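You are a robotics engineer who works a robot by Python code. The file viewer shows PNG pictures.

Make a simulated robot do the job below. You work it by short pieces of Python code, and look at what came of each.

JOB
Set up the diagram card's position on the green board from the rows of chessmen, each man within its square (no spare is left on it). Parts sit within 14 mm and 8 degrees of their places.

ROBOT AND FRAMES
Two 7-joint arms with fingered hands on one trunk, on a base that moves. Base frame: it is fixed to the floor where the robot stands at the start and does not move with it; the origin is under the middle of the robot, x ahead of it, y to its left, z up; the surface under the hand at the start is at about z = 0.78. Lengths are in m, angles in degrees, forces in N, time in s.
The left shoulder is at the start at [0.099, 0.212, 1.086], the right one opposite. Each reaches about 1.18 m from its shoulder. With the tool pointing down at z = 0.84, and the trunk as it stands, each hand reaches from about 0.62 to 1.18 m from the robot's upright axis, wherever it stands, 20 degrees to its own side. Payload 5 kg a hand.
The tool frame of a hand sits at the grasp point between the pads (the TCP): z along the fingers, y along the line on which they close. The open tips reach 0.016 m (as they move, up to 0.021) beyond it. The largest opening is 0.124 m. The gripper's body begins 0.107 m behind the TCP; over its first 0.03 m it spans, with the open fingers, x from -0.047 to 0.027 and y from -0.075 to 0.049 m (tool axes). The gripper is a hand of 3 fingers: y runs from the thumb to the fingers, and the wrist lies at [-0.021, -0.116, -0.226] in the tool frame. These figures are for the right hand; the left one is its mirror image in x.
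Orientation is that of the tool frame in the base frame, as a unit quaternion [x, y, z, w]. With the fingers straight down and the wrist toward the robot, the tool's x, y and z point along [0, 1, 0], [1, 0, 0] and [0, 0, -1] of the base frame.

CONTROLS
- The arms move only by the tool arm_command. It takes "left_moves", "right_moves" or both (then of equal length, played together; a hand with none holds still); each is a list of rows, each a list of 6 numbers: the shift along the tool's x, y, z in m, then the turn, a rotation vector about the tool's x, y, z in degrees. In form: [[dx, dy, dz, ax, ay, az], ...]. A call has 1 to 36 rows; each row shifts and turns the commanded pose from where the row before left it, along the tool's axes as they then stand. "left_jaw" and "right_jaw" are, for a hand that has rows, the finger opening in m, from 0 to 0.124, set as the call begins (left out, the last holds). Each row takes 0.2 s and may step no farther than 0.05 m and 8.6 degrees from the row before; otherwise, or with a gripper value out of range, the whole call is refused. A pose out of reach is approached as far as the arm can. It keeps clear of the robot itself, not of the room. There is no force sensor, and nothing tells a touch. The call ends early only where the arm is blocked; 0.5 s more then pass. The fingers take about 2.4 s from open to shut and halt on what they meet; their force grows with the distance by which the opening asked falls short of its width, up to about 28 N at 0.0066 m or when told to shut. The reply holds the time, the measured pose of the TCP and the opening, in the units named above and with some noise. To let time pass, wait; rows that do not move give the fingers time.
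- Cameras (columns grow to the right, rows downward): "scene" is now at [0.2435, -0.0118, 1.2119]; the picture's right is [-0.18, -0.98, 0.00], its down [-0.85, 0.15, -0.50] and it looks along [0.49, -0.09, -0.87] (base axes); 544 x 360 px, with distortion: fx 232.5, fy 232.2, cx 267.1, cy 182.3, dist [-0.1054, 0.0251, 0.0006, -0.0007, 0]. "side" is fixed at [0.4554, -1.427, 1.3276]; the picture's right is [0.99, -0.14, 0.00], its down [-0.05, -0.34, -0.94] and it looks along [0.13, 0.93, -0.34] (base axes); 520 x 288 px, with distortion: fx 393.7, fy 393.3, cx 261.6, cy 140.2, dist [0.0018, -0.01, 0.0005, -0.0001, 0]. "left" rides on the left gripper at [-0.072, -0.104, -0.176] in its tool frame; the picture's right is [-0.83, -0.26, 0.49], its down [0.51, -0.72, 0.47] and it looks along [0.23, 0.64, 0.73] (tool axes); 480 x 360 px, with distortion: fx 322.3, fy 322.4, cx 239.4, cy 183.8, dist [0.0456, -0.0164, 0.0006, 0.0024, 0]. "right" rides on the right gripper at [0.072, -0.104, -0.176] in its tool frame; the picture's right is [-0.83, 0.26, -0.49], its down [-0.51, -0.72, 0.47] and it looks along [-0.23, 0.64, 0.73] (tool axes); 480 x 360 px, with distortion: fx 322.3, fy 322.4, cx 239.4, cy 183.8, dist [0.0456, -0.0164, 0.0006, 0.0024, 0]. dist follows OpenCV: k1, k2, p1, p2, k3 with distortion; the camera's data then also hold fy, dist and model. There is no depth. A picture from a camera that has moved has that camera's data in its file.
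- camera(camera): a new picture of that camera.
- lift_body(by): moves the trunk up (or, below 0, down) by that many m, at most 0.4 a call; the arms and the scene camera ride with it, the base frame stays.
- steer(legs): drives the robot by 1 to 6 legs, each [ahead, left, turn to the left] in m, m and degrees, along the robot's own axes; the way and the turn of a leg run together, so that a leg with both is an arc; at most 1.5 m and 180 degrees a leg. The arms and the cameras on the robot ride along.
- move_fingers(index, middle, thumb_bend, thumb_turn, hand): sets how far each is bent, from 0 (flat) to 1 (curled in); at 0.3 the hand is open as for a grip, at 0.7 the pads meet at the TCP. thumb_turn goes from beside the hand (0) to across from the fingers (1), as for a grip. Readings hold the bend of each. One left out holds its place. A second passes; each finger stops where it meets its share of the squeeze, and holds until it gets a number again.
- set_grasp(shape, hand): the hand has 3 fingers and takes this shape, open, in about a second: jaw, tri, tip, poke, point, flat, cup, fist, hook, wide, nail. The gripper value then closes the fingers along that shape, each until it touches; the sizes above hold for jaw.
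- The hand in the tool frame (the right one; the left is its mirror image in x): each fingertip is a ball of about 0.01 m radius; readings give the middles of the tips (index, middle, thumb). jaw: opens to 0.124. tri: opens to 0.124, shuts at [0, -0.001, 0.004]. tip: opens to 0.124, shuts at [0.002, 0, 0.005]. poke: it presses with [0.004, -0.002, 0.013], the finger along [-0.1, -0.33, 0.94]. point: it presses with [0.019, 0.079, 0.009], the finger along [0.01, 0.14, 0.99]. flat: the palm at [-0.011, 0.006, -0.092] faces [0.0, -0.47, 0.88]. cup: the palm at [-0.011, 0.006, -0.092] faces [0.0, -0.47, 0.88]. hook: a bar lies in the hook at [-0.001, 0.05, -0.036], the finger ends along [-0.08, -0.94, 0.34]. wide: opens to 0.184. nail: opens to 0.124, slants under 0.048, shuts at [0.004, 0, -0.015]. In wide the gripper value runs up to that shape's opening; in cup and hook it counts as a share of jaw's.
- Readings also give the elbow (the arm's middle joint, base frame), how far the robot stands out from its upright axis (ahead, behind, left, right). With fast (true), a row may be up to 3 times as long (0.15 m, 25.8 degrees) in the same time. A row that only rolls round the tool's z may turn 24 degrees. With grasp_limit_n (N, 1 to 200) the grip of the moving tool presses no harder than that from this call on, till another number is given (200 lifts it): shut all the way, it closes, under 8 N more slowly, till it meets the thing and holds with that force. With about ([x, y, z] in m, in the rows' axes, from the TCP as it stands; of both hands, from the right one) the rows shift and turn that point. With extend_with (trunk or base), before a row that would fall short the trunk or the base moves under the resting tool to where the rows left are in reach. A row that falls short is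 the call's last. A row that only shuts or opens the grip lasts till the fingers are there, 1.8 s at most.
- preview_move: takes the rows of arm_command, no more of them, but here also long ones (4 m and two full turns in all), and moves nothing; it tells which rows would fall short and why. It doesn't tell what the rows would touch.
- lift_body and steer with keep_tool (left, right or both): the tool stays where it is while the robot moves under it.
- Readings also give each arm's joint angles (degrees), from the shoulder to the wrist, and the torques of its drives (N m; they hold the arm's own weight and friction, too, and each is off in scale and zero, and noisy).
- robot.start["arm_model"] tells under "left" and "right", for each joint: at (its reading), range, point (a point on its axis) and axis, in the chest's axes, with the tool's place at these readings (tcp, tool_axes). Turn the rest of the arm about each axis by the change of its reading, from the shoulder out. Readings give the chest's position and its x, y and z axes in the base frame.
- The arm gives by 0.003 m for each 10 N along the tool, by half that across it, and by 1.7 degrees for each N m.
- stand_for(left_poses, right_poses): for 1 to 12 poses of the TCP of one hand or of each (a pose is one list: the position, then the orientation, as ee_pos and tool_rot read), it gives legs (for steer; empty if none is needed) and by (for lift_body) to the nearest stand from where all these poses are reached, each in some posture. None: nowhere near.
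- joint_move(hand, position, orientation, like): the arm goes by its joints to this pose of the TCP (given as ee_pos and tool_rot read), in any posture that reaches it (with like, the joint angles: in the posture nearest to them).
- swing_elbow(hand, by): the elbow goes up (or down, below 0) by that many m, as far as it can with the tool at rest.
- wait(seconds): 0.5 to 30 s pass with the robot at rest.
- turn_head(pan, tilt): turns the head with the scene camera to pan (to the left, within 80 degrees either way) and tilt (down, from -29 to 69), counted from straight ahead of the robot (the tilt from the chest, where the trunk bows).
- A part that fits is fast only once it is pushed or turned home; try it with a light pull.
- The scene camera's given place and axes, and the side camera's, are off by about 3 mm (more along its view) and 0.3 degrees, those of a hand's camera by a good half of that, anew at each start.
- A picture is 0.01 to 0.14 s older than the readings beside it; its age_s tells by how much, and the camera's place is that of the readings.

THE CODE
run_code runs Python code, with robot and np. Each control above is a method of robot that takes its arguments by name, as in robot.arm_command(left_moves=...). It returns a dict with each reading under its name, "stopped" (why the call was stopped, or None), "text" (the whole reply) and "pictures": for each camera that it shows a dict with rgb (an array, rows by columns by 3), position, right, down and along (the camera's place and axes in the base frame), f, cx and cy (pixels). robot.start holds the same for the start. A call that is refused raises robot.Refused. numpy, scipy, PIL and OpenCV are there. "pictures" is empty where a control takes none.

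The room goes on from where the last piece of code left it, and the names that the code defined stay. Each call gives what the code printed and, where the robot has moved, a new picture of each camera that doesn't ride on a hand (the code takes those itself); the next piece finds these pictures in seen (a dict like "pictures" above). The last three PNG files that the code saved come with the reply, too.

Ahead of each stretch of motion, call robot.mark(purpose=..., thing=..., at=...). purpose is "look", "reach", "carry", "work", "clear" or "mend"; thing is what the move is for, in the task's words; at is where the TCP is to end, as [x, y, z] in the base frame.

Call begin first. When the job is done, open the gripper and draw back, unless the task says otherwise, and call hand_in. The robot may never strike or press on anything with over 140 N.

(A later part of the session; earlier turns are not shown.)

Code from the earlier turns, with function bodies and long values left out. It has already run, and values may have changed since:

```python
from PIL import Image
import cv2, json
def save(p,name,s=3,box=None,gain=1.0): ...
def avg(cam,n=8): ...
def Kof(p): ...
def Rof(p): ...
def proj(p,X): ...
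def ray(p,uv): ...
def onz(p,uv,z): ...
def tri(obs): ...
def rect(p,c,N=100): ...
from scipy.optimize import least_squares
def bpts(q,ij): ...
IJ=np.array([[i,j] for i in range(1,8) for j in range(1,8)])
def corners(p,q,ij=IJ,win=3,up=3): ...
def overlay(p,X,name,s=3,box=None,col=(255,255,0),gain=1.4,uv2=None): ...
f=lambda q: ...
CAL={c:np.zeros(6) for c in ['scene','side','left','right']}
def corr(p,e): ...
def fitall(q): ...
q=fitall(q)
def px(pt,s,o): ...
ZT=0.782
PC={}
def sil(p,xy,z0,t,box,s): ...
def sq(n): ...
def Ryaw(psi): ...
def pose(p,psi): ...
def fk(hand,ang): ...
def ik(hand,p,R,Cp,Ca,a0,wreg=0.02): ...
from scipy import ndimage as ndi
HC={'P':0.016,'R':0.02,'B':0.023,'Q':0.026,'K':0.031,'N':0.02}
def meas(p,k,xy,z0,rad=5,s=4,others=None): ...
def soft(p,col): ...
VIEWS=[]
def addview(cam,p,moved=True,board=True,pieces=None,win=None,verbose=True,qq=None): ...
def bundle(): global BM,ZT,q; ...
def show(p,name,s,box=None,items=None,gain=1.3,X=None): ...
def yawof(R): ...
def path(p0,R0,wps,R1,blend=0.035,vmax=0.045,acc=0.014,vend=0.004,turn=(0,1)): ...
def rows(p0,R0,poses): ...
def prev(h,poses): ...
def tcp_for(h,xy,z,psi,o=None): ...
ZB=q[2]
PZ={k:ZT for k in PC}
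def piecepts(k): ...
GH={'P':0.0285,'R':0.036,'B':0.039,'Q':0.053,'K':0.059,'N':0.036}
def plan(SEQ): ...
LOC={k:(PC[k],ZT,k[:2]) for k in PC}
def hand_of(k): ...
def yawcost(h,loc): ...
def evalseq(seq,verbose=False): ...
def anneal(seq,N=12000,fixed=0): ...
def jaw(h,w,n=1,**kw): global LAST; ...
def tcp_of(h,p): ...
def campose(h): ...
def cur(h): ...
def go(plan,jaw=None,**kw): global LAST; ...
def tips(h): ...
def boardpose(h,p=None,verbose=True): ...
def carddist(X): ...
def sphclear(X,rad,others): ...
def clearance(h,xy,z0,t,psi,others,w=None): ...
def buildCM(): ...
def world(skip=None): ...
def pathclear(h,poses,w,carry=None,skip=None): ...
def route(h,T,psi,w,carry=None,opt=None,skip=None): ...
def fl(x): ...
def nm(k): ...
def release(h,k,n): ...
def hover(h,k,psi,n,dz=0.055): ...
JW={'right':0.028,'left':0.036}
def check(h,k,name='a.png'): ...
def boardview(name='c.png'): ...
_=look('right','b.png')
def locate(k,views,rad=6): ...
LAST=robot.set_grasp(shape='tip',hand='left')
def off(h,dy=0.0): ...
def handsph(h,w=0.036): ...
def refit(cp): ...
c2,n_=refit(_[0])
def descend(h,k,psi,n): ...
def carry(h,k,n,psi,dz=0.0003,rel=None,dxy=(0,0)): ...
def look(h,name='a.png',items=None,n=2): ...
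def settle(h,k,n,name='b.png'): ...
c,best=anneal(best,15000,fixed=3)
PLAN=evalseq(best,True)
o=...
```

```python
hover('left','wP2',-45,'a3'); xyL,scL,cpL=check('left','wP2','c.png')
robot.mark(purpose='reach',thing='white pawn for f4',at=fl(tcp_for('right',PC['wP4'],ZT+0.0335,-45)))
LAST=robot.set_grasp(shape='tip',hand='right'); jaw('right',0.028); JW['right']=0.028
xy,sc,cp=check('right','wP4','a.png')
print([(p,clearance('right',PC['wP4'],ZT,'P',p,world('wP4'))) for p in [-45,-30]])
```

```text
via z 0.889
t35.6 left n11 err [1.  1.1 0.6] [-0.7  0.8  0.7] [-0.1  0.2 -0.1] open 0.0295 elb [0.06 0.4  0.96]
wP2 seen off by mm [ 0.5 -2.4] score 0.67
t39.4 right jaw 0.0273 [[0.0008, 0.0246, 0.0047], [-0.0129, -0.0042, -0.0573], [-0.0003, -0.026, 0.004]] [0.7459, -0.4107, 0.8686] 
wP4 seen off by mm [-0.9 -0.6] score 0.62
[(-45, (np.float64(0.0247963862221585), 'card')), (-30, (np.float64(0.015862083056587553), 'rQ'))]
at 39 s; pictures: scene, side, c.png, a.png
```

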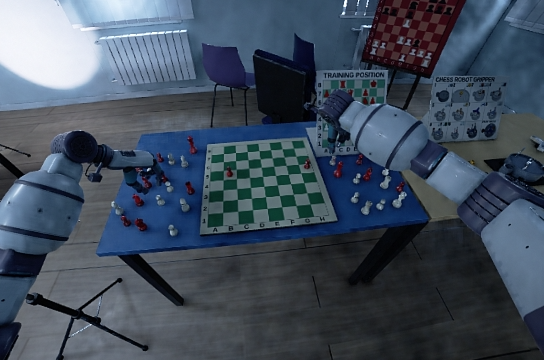

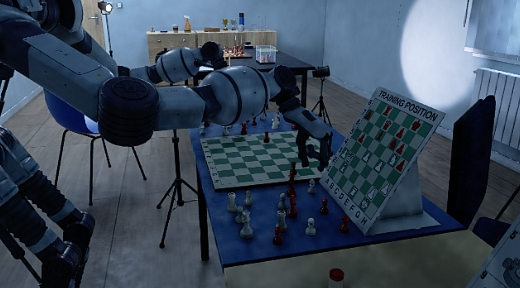

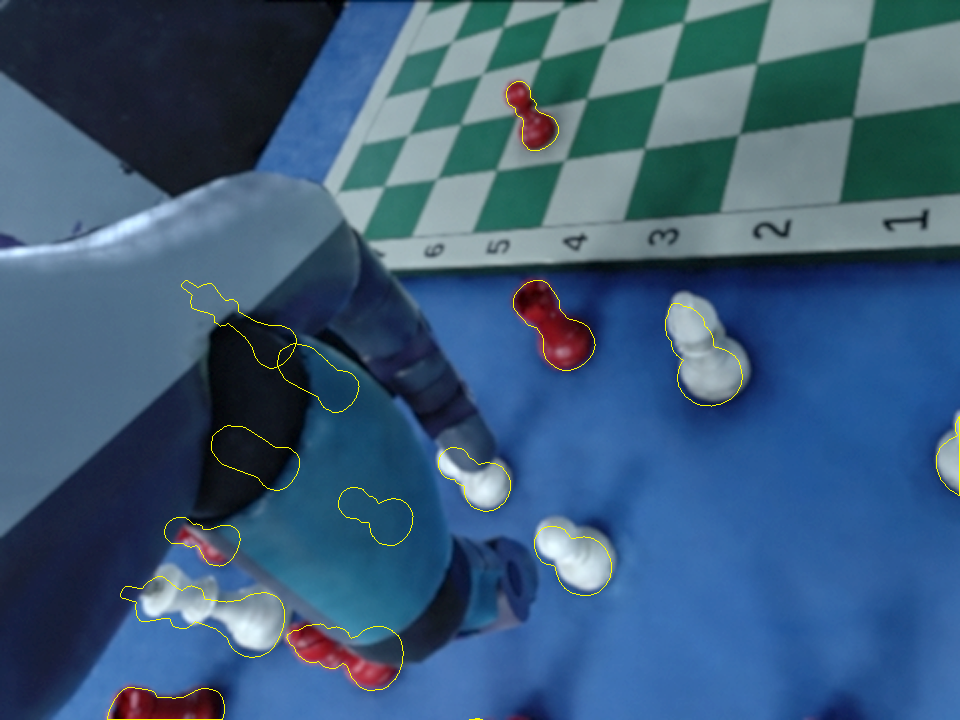

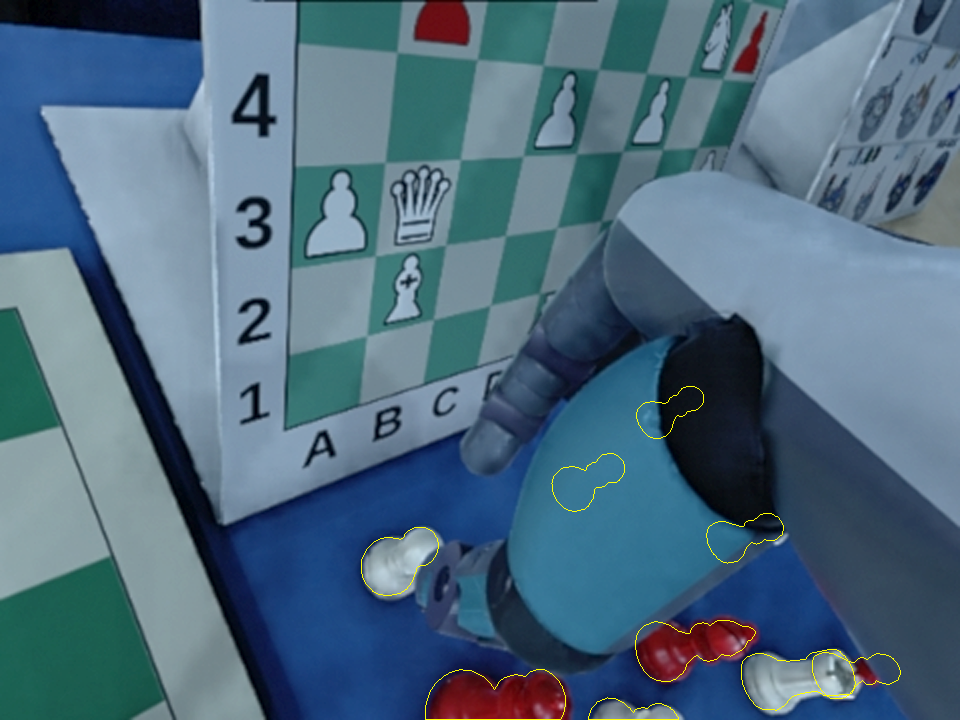

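```python
def upd(k,cp,w=0.8,minsc=0.55,rad=9):
    m=meas(cp,k,PC[k],PZ[k],rad=rad)
    if m and m[2]>minsc:
        xy=onz(cp,m[0],PZ[k]+HC[k[1]])[0][:2]; d=xy-PC[k]; print(k,'update mm',(d*1000).round(1),round(float(m[2]),2))
        if np.linalg.norm(d)<0.008: PC[k]=PC[k]+w*d
upd('wP2',cpL,1.0); upd('wB1',cpL,1.0); upd('wP4',cp)
PC['wK']=PC['wK']+[0,-0.003]
def grip(h,k,lo=0.004,hi=0.026,F=6):
    jaw(h,0.0,grasp_limit_n=F); t=np.array(LAST[h+'_fingertips']); w=t[0,1]-t[2,1]-0.02; print('tip gap',round(w,4))
    if not lo<w<hi: raise RuntimeError('grip width unexpected')
def sheet(ims,name):
    ims=[cv2.resize(i,None,fx=0.6,fy=0.6,interpolation=cv2.INTER_AREA) for i in ims]
    if len(ims)%2: ims.append(ims[0]*0)
    Image.fromarray(np.vstack([np.hstack(ims[i:i+2]) for i in range(0,len(ims),2)])).save(name)
def fetch(h,k,n,p1,p2,**kw):
    descend(h,k,p1,n); a=look(h,None)[2]
    try:
        grip(h,k); b=look(h,None)[2]
    except RuntimeError:
        sheet([a,look(h,None)[2]],'a.png'); raise
    carry(h,k,n,p2,**kw); t=np.array(LAST[h+'_fingertips']); print('tip gap',round(t[0,1]-t[2,1]-0.02,4))
    c=look(h,None,items={k:(sq(n)[:2],ZB)})[2]
    sheet([a,b,c],'a.png'); return [a,b,c]
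IM=fetch('right','wP4','f4',-45,-30)
```

```text
wP2 update mm [ 0.5 -2.4] 0.67
wP4 update mm [-0.9 -0.6] 0.62
t40.9 right n5 err [0.9 0.1 0.3] [ 1.6 -0.4  0.3] [ 0.3 -0.   0.3] open 0.027 elb [ 0.28 -0.6   1.08]
t42.5 right jaw 0.009 [[0.003, 0.0148, 0.0049], [-0.0131, -0.0038, -0.0631], [0.0001, -0.0153, 0.0041]] [0.7452, -0.4178, 0.8141] 
tip gap 0.0101
via z 0.895
t45.2 right n12 err [-2.1 -0.7  0.3] [ 0.1  0.9 -0.2] [-0.1 -0.  -0.4] open 0.0095 elb [ 0.31 -0.55  1.08]
tip gap 0.0086
at 45 s; pictures: scene, side, a.png
```

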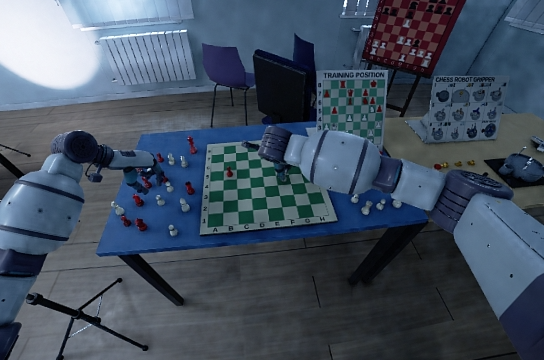

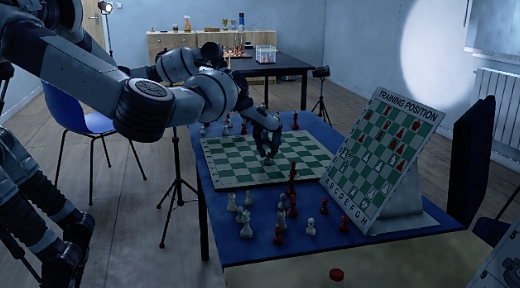

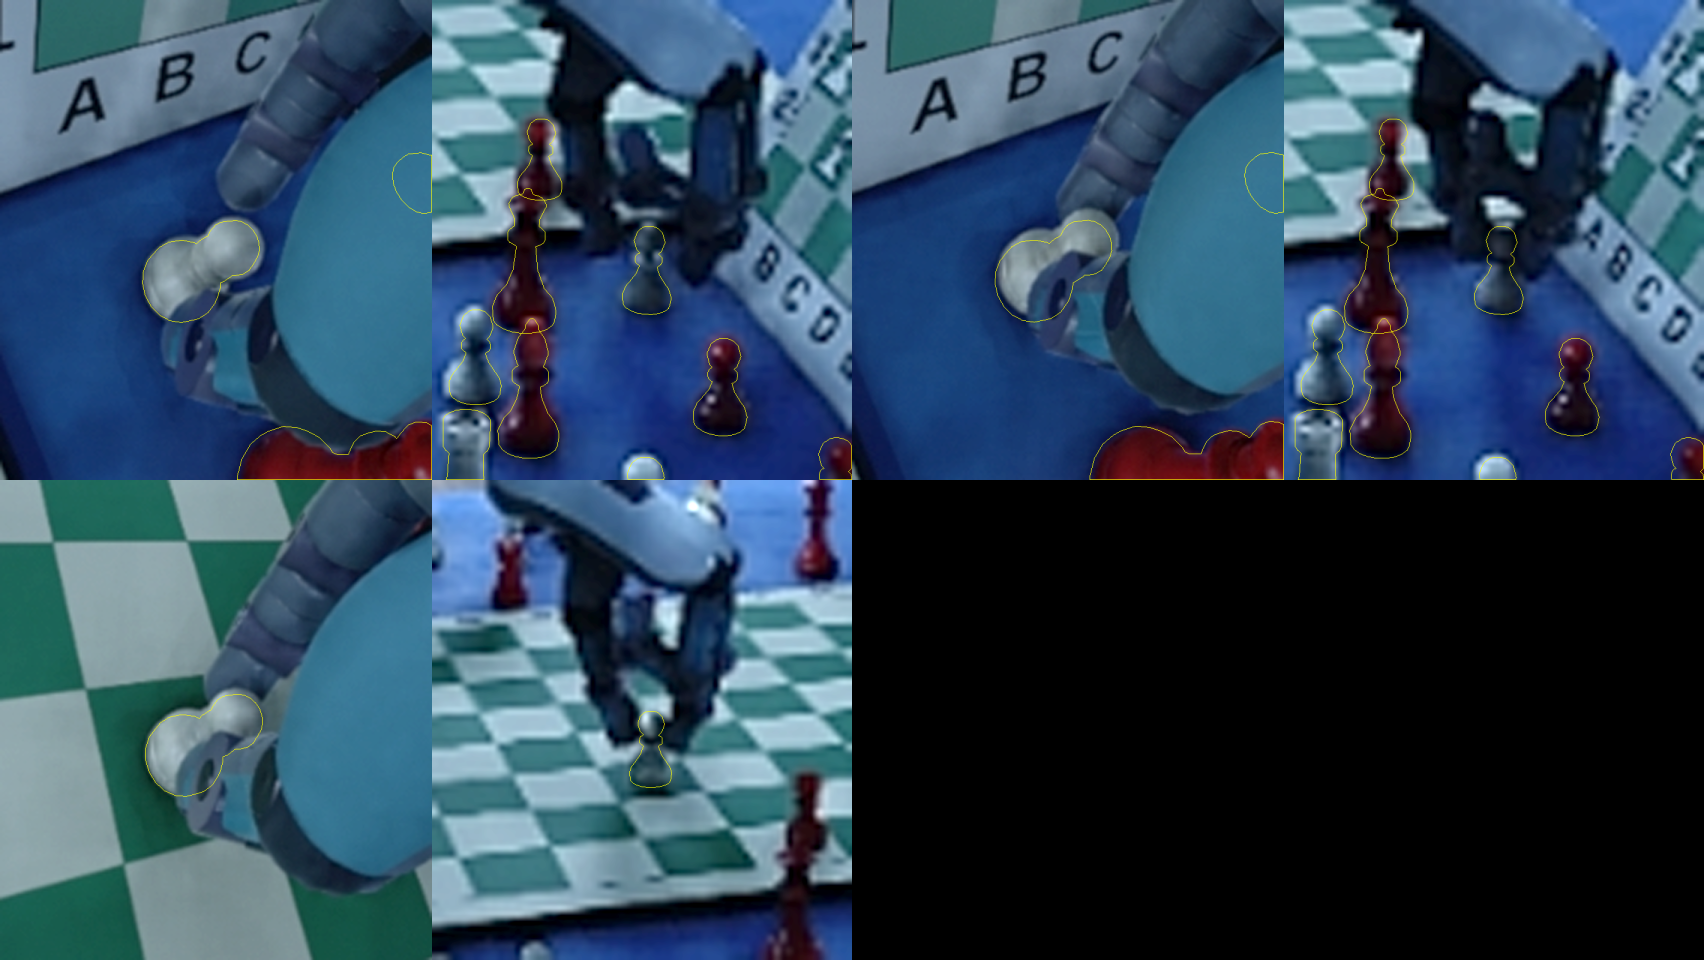

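```python
def off(h,dy=0.0012): return np.array([0.0015 if h=='right' else -0.0015,dy,0])
def nextpick(h,k0,n0,k,psi,n,dz=0.055):
    release(h,k0,n0); im=settle(h,k0,n0,None)
    hover(h,k,psi,n,dz); xy,sc,cp=check(h,k,None)
    a=show(cp,None,2); b=cv2.resize(im,None,fx=0.9,fy=0.9,interpolation=cv2.INTER_AREA)
    Image.fromarray(np.hstack([a,b[:,:648]])).save('b.png'); return cp
cp=nextpick('right','wP4','f4','wR2',-15,'e1')
```

```text
t47.0 right jaw 0.0265 [[0.0006, 0.0244, 0.0062], [-0.0132, -0.005, -0.0579], [0.0, -0.0244, 0.0049]] [0.6418, -0.2097, 0.8255] 
via z 0.896
t49.8 right n12 err [ 1.6  0.  -1.2] [ 0.9  1.  -2. ] [ 0.  -0.2 -0. ] open 0.0328 elb [ 0.09 -0.79  1.19]
wR2 seen off by mm [-0.6  0.1] score 0.22
at 50 s; pictures: scene, side, b.png
```

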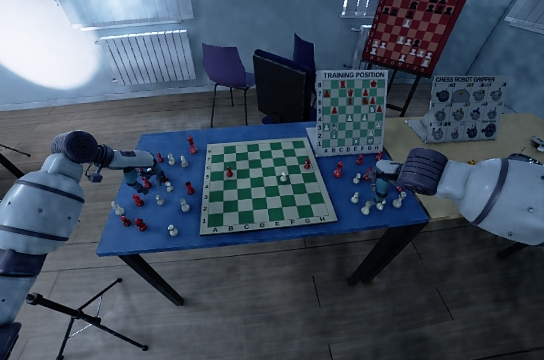

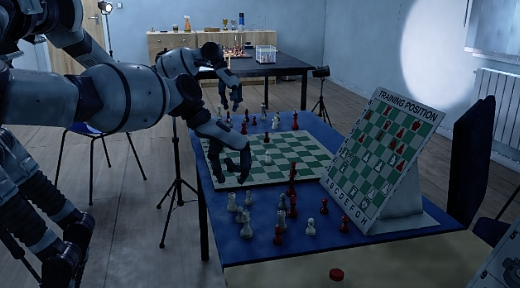

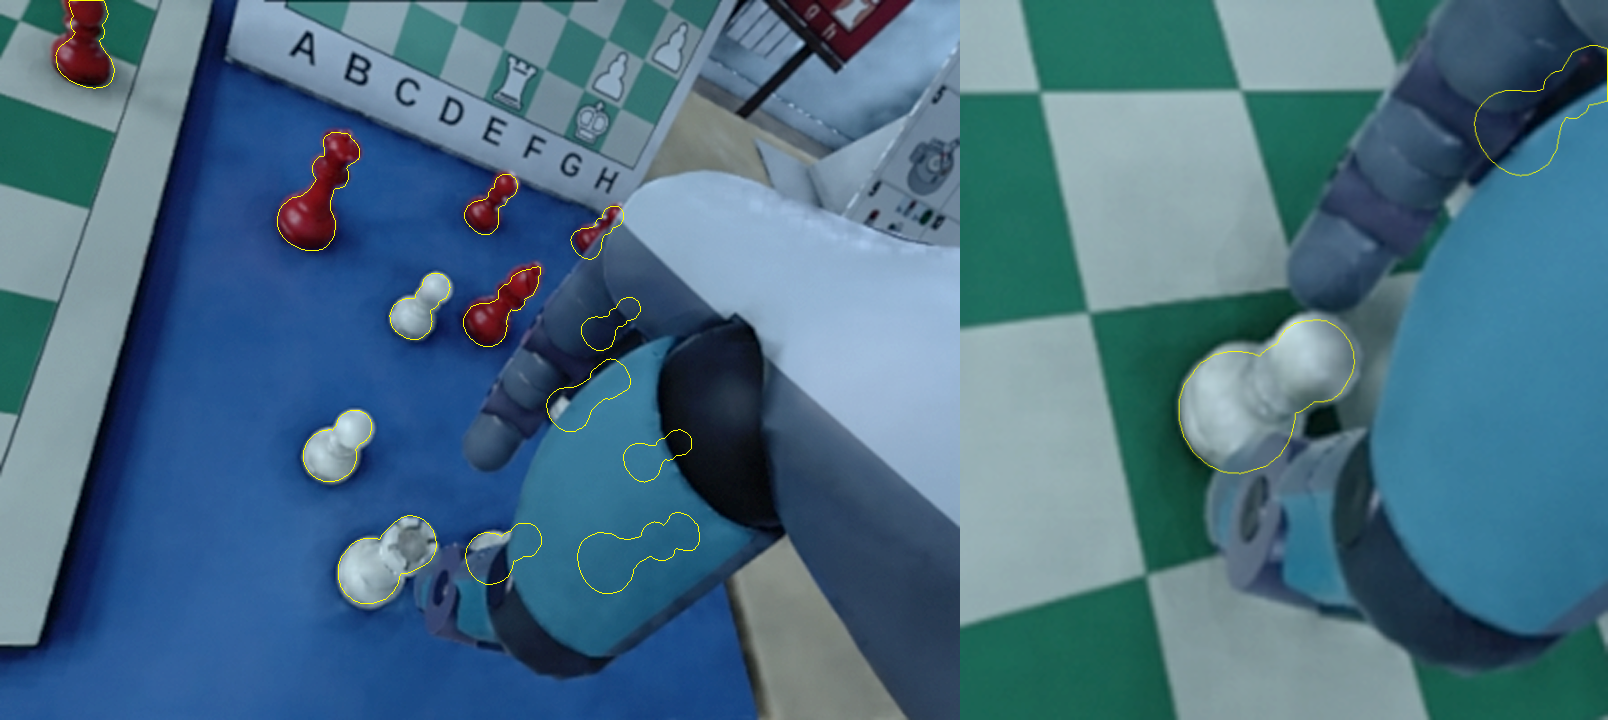

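```python
def soft(p,col):
    im=p['rgb'].astype(np.float32); R,G,B=im[...,0],im[...,1],im[...,2]
    if col=='r': return np.clip((R-G+8)/(R+G+20)*2.2,0,1)
    if 'bg2' not in p:
        s=cv2.resize(R,None,fx=0.25,fy=0.25,interpolation=cv2.INTER_AREA)
        p['bg2']=cv2.resize(ndi.percentile_filter(s,25,size=21),(R.shape[1],R.shape[0]))
    return np.clip((R-p['bg2']-25)/55,0,1)*np.clip(1-(R-G)/25,0,1)
GH['R']=0.041
for k in ['wR2','wP7','wP6','rB2','rQ','rP5']: upd(k,cp,0.7 if k in('wR2','wP7') else 0.4)
IM=fetch('right','wR2','e1',-15,-15)
```

```text
wR2 update mm [-0.6  0.1] 0.65
wP7 update mm [ 0.6 -0.4] 0.83
wP6 update mm [ 1.5 -0.2] 0.76
rB2 update mm [1.7 0.4] 0.77
rQ update mm [1.  0.2] 0.87
rP5 update mm [1.4 0.8] 0.81
t51.0 right n4 err [ 0.3 -0.1 -0.2] [0.7 0.1 0. ] [-0.  -0.2 -0.1] open 0.0328 elb [ 0.09 -0.79  1.17]
t52.6 right jaw 0.0149 [[0.0021, 0.0168, 0.0048], [-0.0138, -0.0036, -0.0641], [-0.0001, -0.0179, 0.003]] [0.5036, -0.4882, 0.8262] 
tip gap 0.0147
via z 0.871
t55.7 right n13 err [-0.4 -0.5 -0.4] [ 0.1 -0.2 -0.9] [-0.  -0.3 -0.1] open 0.015 elb [ 0.27 -0.6   1.07]
tip gap 0.0147
at 56 s; pictures: scene, side, a.png
```

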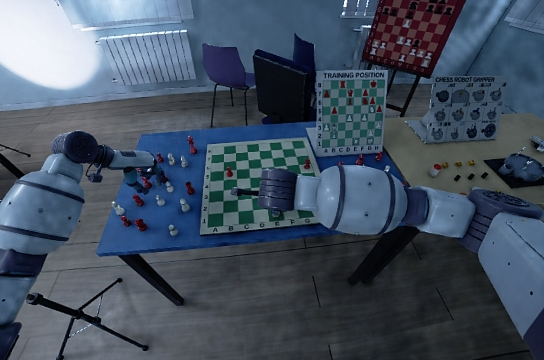

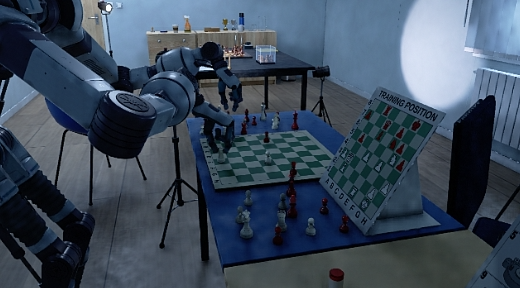

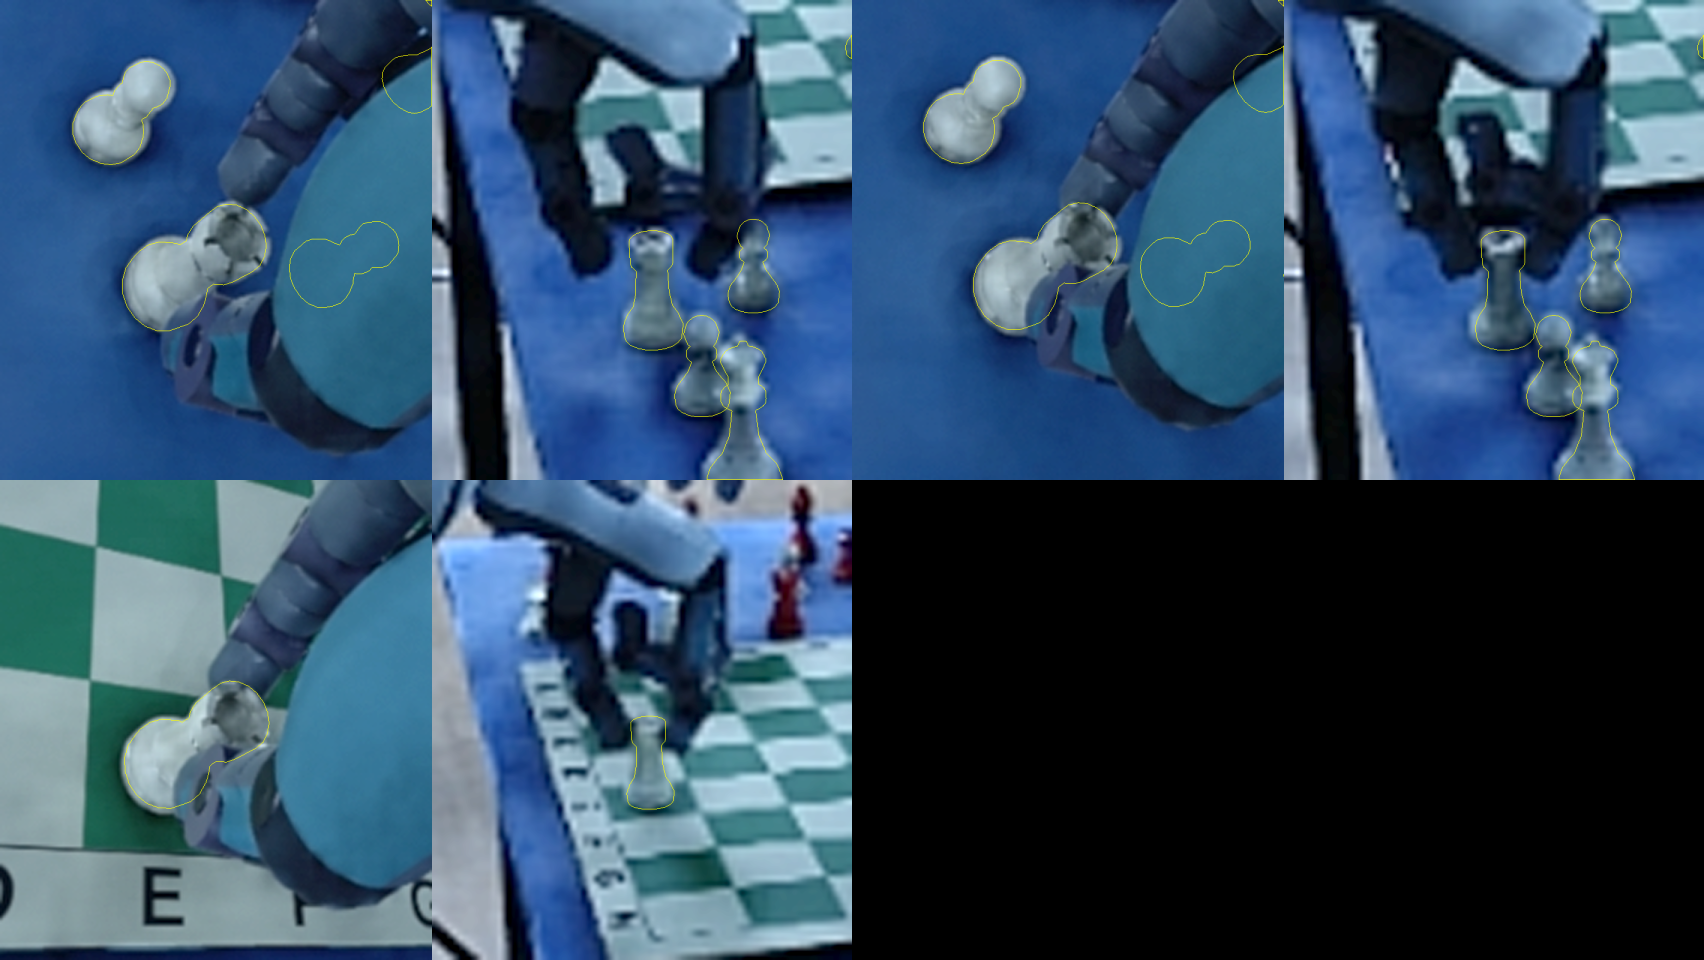

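```python
def sure(k,cp,w=0.8):
    m=meas(cp,k,PC[k],PZ[k],rad=9)
    if not m or m[2]<0.5: raise RuntimeError('man not seen clearly')
    d=onz(cp,m[0],PZ[k]+HC[k[1]])[0][:2]-PC[k]
    if np.linalg.norm(d)>0.006: raise RuntimeError('man not where expected')
    PC[k]=PC[k]+w*d
cp=nextpick('right','wR2','e1','rP5',-15,'f7'); sure('rP5',cp)
IM=fetch('right','rP5','f7',-15,-15)
```

```text
t57.5 right jaw 0.0297 [[0.0016, 0.0255, 0.0059], [-0.0126, -0.0042, -0.0569], [0.0006, -0.0268, 0.0035]] [0.4882, -0.1761, 0.8373] 
via z 0.894
t60.9 right n15 err [-0.8 -1.   0.5] [ 0.6 -0.2  0.5] [ 0.1  0.  -0. ] open 0.0265 elb [ 0.23 -0.7   1.15]
rP5 seen off by mm [1.3 0.6] score 0.78
t62.1 right n4 err [ 1.2 -0.2  1.3] [ 0.8  0.2 -0.3] [0.1 0.1 0. ] open 0.0265 elb [ 0.23 -0.68  1.13]
t63.6 right jaw 0.006 [[0.0034, 0.0111, 0.0055], [-0.0136, -0.0054, -0.0648], [0.0006, -0.0157, 0.0034]] [0.75, -0.5327, 0.8151] 
tip gap 0.0068
via z 0.88
t66.8 right n14 err [-0.9 -0.7 -0.5] [-0.1 -0.6 -0.7] [0.1 0.  0. ] open 0.0068 elb [ 0.35 -0.48  1.11]
tip gap 0.0067
at 67 s; pictures: scene, side, b.png, a.png
```

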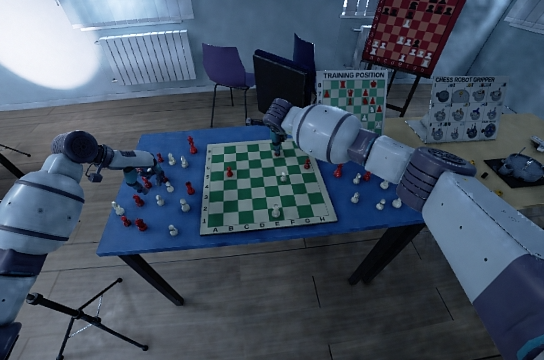

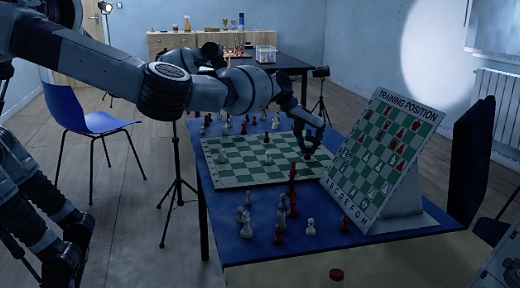

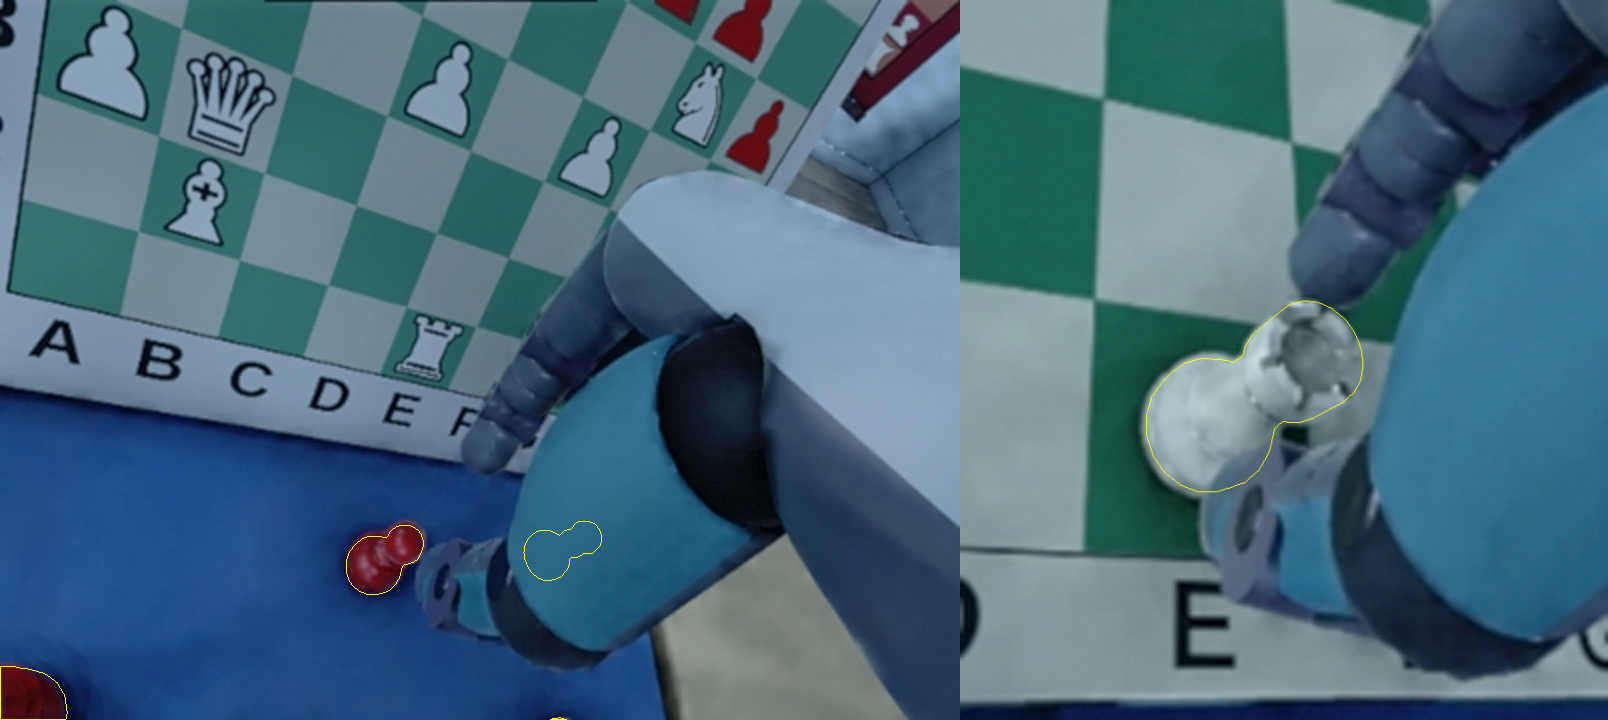

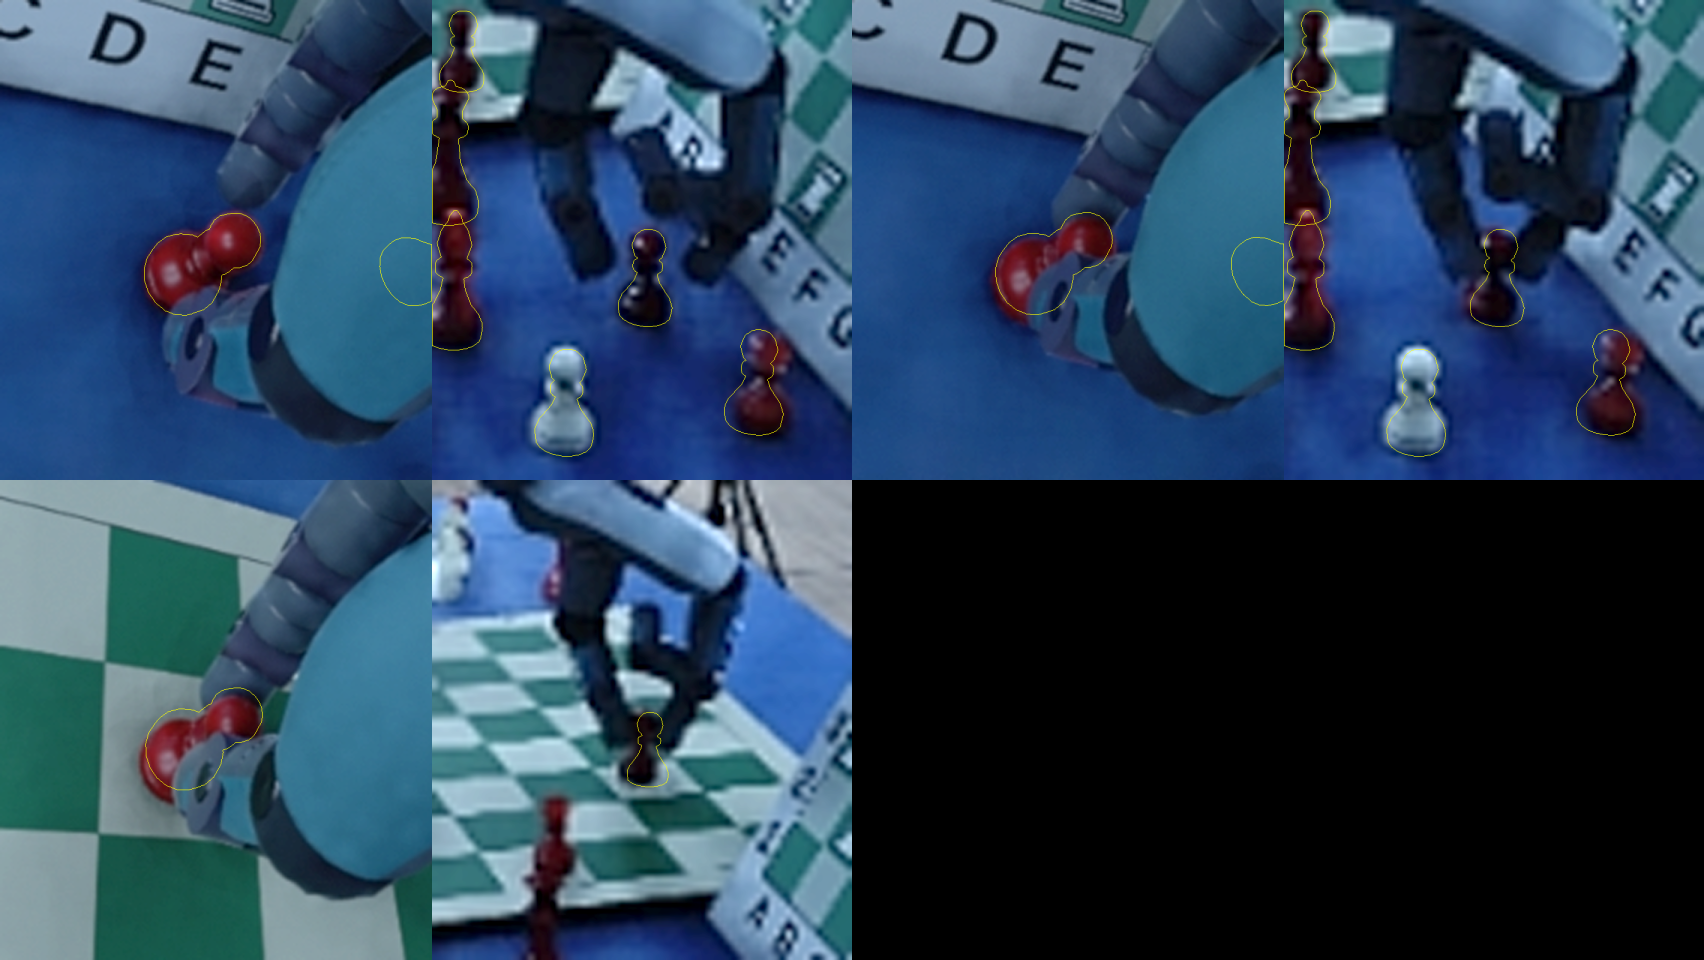

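```python
cp=nextpick('right','rP5','f7','wP7',-15,'g2'); sure('wP7',cp)
IM=fetch('left','wP2','a3',-45,-45)
```

```text
t68.3 right jaw 0.0276 [[0.0022, 0.0239, 0.0059], [-0.0119, -0.0049, -0.0586], [0.0007, -0.0259, 0.0034]] [0.7915, -0.1942, 0.8241] 
rP5 on f7 off mm [-3.4  0.9] 0.65
via z 0.889
t71.4 right n13 err [ 0.7 -0.8  0.3] [ 0.9 -0.5 -0.7] [0.1 0.  0. ] open 0.0275 elb [ 0.13 -0.77  1.17]
wP7 seen off by mm [-0.  -0.9] score 0.83
t72.6 left n4 err [1.  0.3 1.2] [0.3 0.7 1.4] [ 0.   0.2 -0.1] open 0.0295 elb [0.05 0.38 0.95]
t74.3 left jaw 0.014 [[-0.0034, 0.0142, 0.0053], [0.0118, -0.0056, -0.0634], [-0.0002, -0.0162, 0.0031]] [0.5484, 0.2374, 0.8145] 
tip gap 0.0104
via z 0.885
t76.9 left n11 err [2.2 0.3 0. ] [ 0.9 -0.9 -0.3] [ 0.1 -0.  -0.1] open 0.0119 elb [0.12 0.3  0.91]
tip gap 0.0104
at 77 s; pictures: scene, side, b.png, a.png
```

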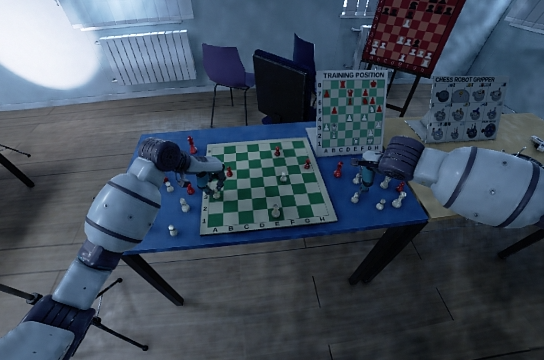

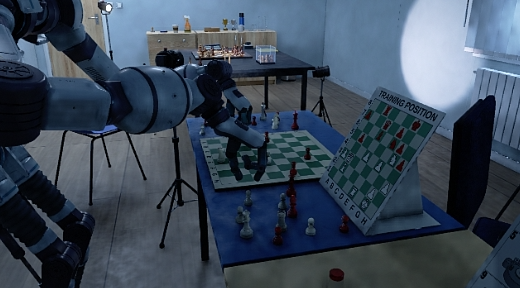

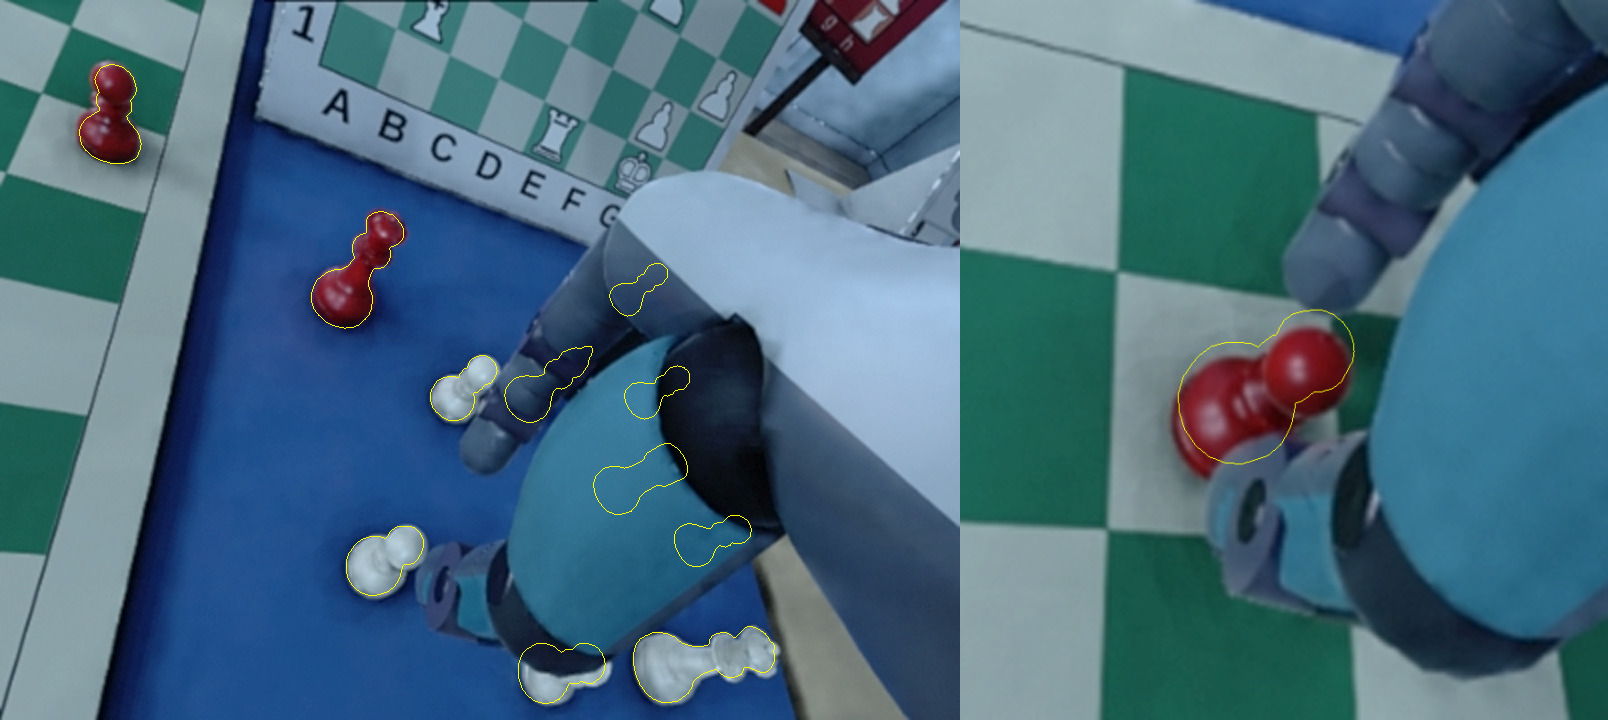

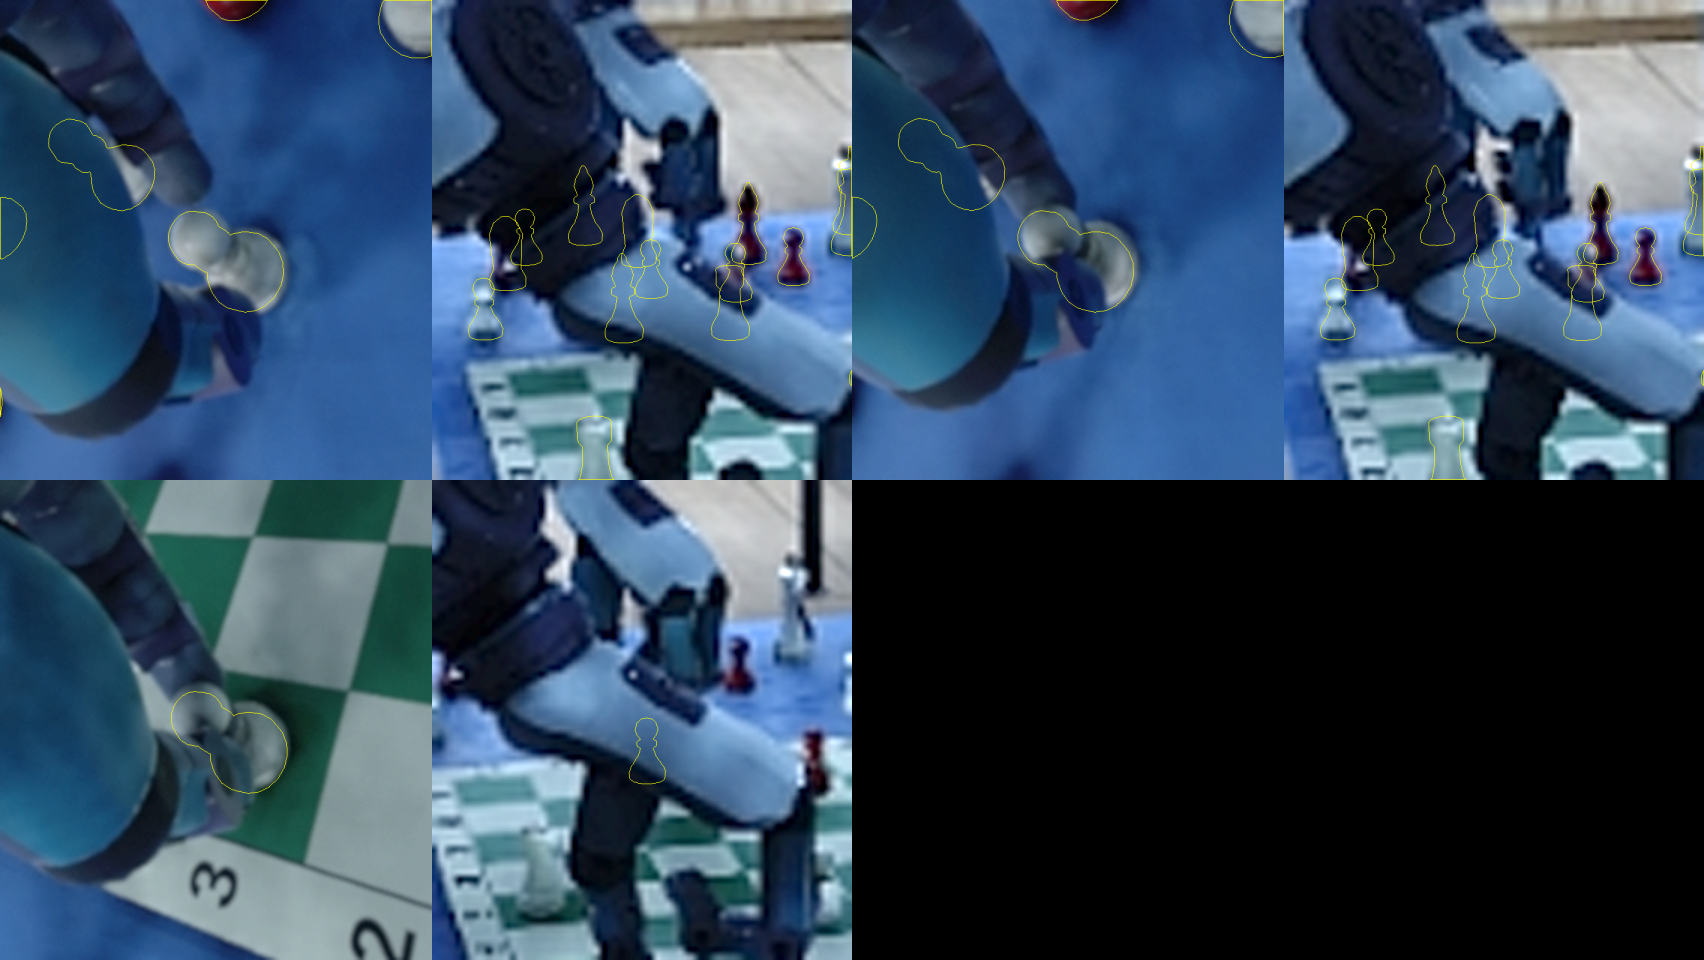

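```python
PC['rP5']=PC['rP5']+[-0.0034,0.0009]
for k in ['wP6','rQ','wQ']: upd(k,cp,0.5)
cpL=nextpick('left','wP2','a3','rP3',-30,'a7'); sure('rP3',cpL)
IM=fetch('right','wP7','g2',-15,-15)
```

```text
wP6 update mm [ 0.4 -1.1] 0.84
rQ update mm [ 0.7 -0.7] 0.84
wQ update mm [-0.7 -1.4] 0.83
t78.7 left jaw 0.0302 [[-0.0014, 0.0242, 0.0051], [0.013, -0.004, -0.0581], [-0.0005, -0.0253, 0.0027]] [0.5695, 0.0379, 0.8246] 
via z 0.889
t81.1 left n10 err [-0.3 -0.2  0.1] [-1.8 -1.4 -0.1] [-0.2 -0.2 -0.1] open 0.0302 elb [0.14 0.36 0.96]
rP3 seen off by mm [1.5 0.3] score 0.81
t82.4 right n4 err [-0.8  0.7 -1.6] [ 0.3  0.1 -0.9] [0.1 0.  0. ] open 0.0275 elb [ 0.13 -0.76  1.15]
t84.0 right jaw 0.0109 [[0.0028, 0.0115, 0.0042], [-0.0117, -0.0049, -0.0637], [0.0004, -0.0178, 0.0027]] [0.551, -0.4631, 0.8144] 
tip gap 0.0093
via z 0.87
t86.7 right n11 err [-2.  -0.4  0.8] [-1.7  0.1  0.9] [0.1 0.  0. ] open 0.0104 elb [ 0.24 -0.66  1.09]
tip gap 0.0093
at 87 s; pictures: scene, side, b.png, a.png
```

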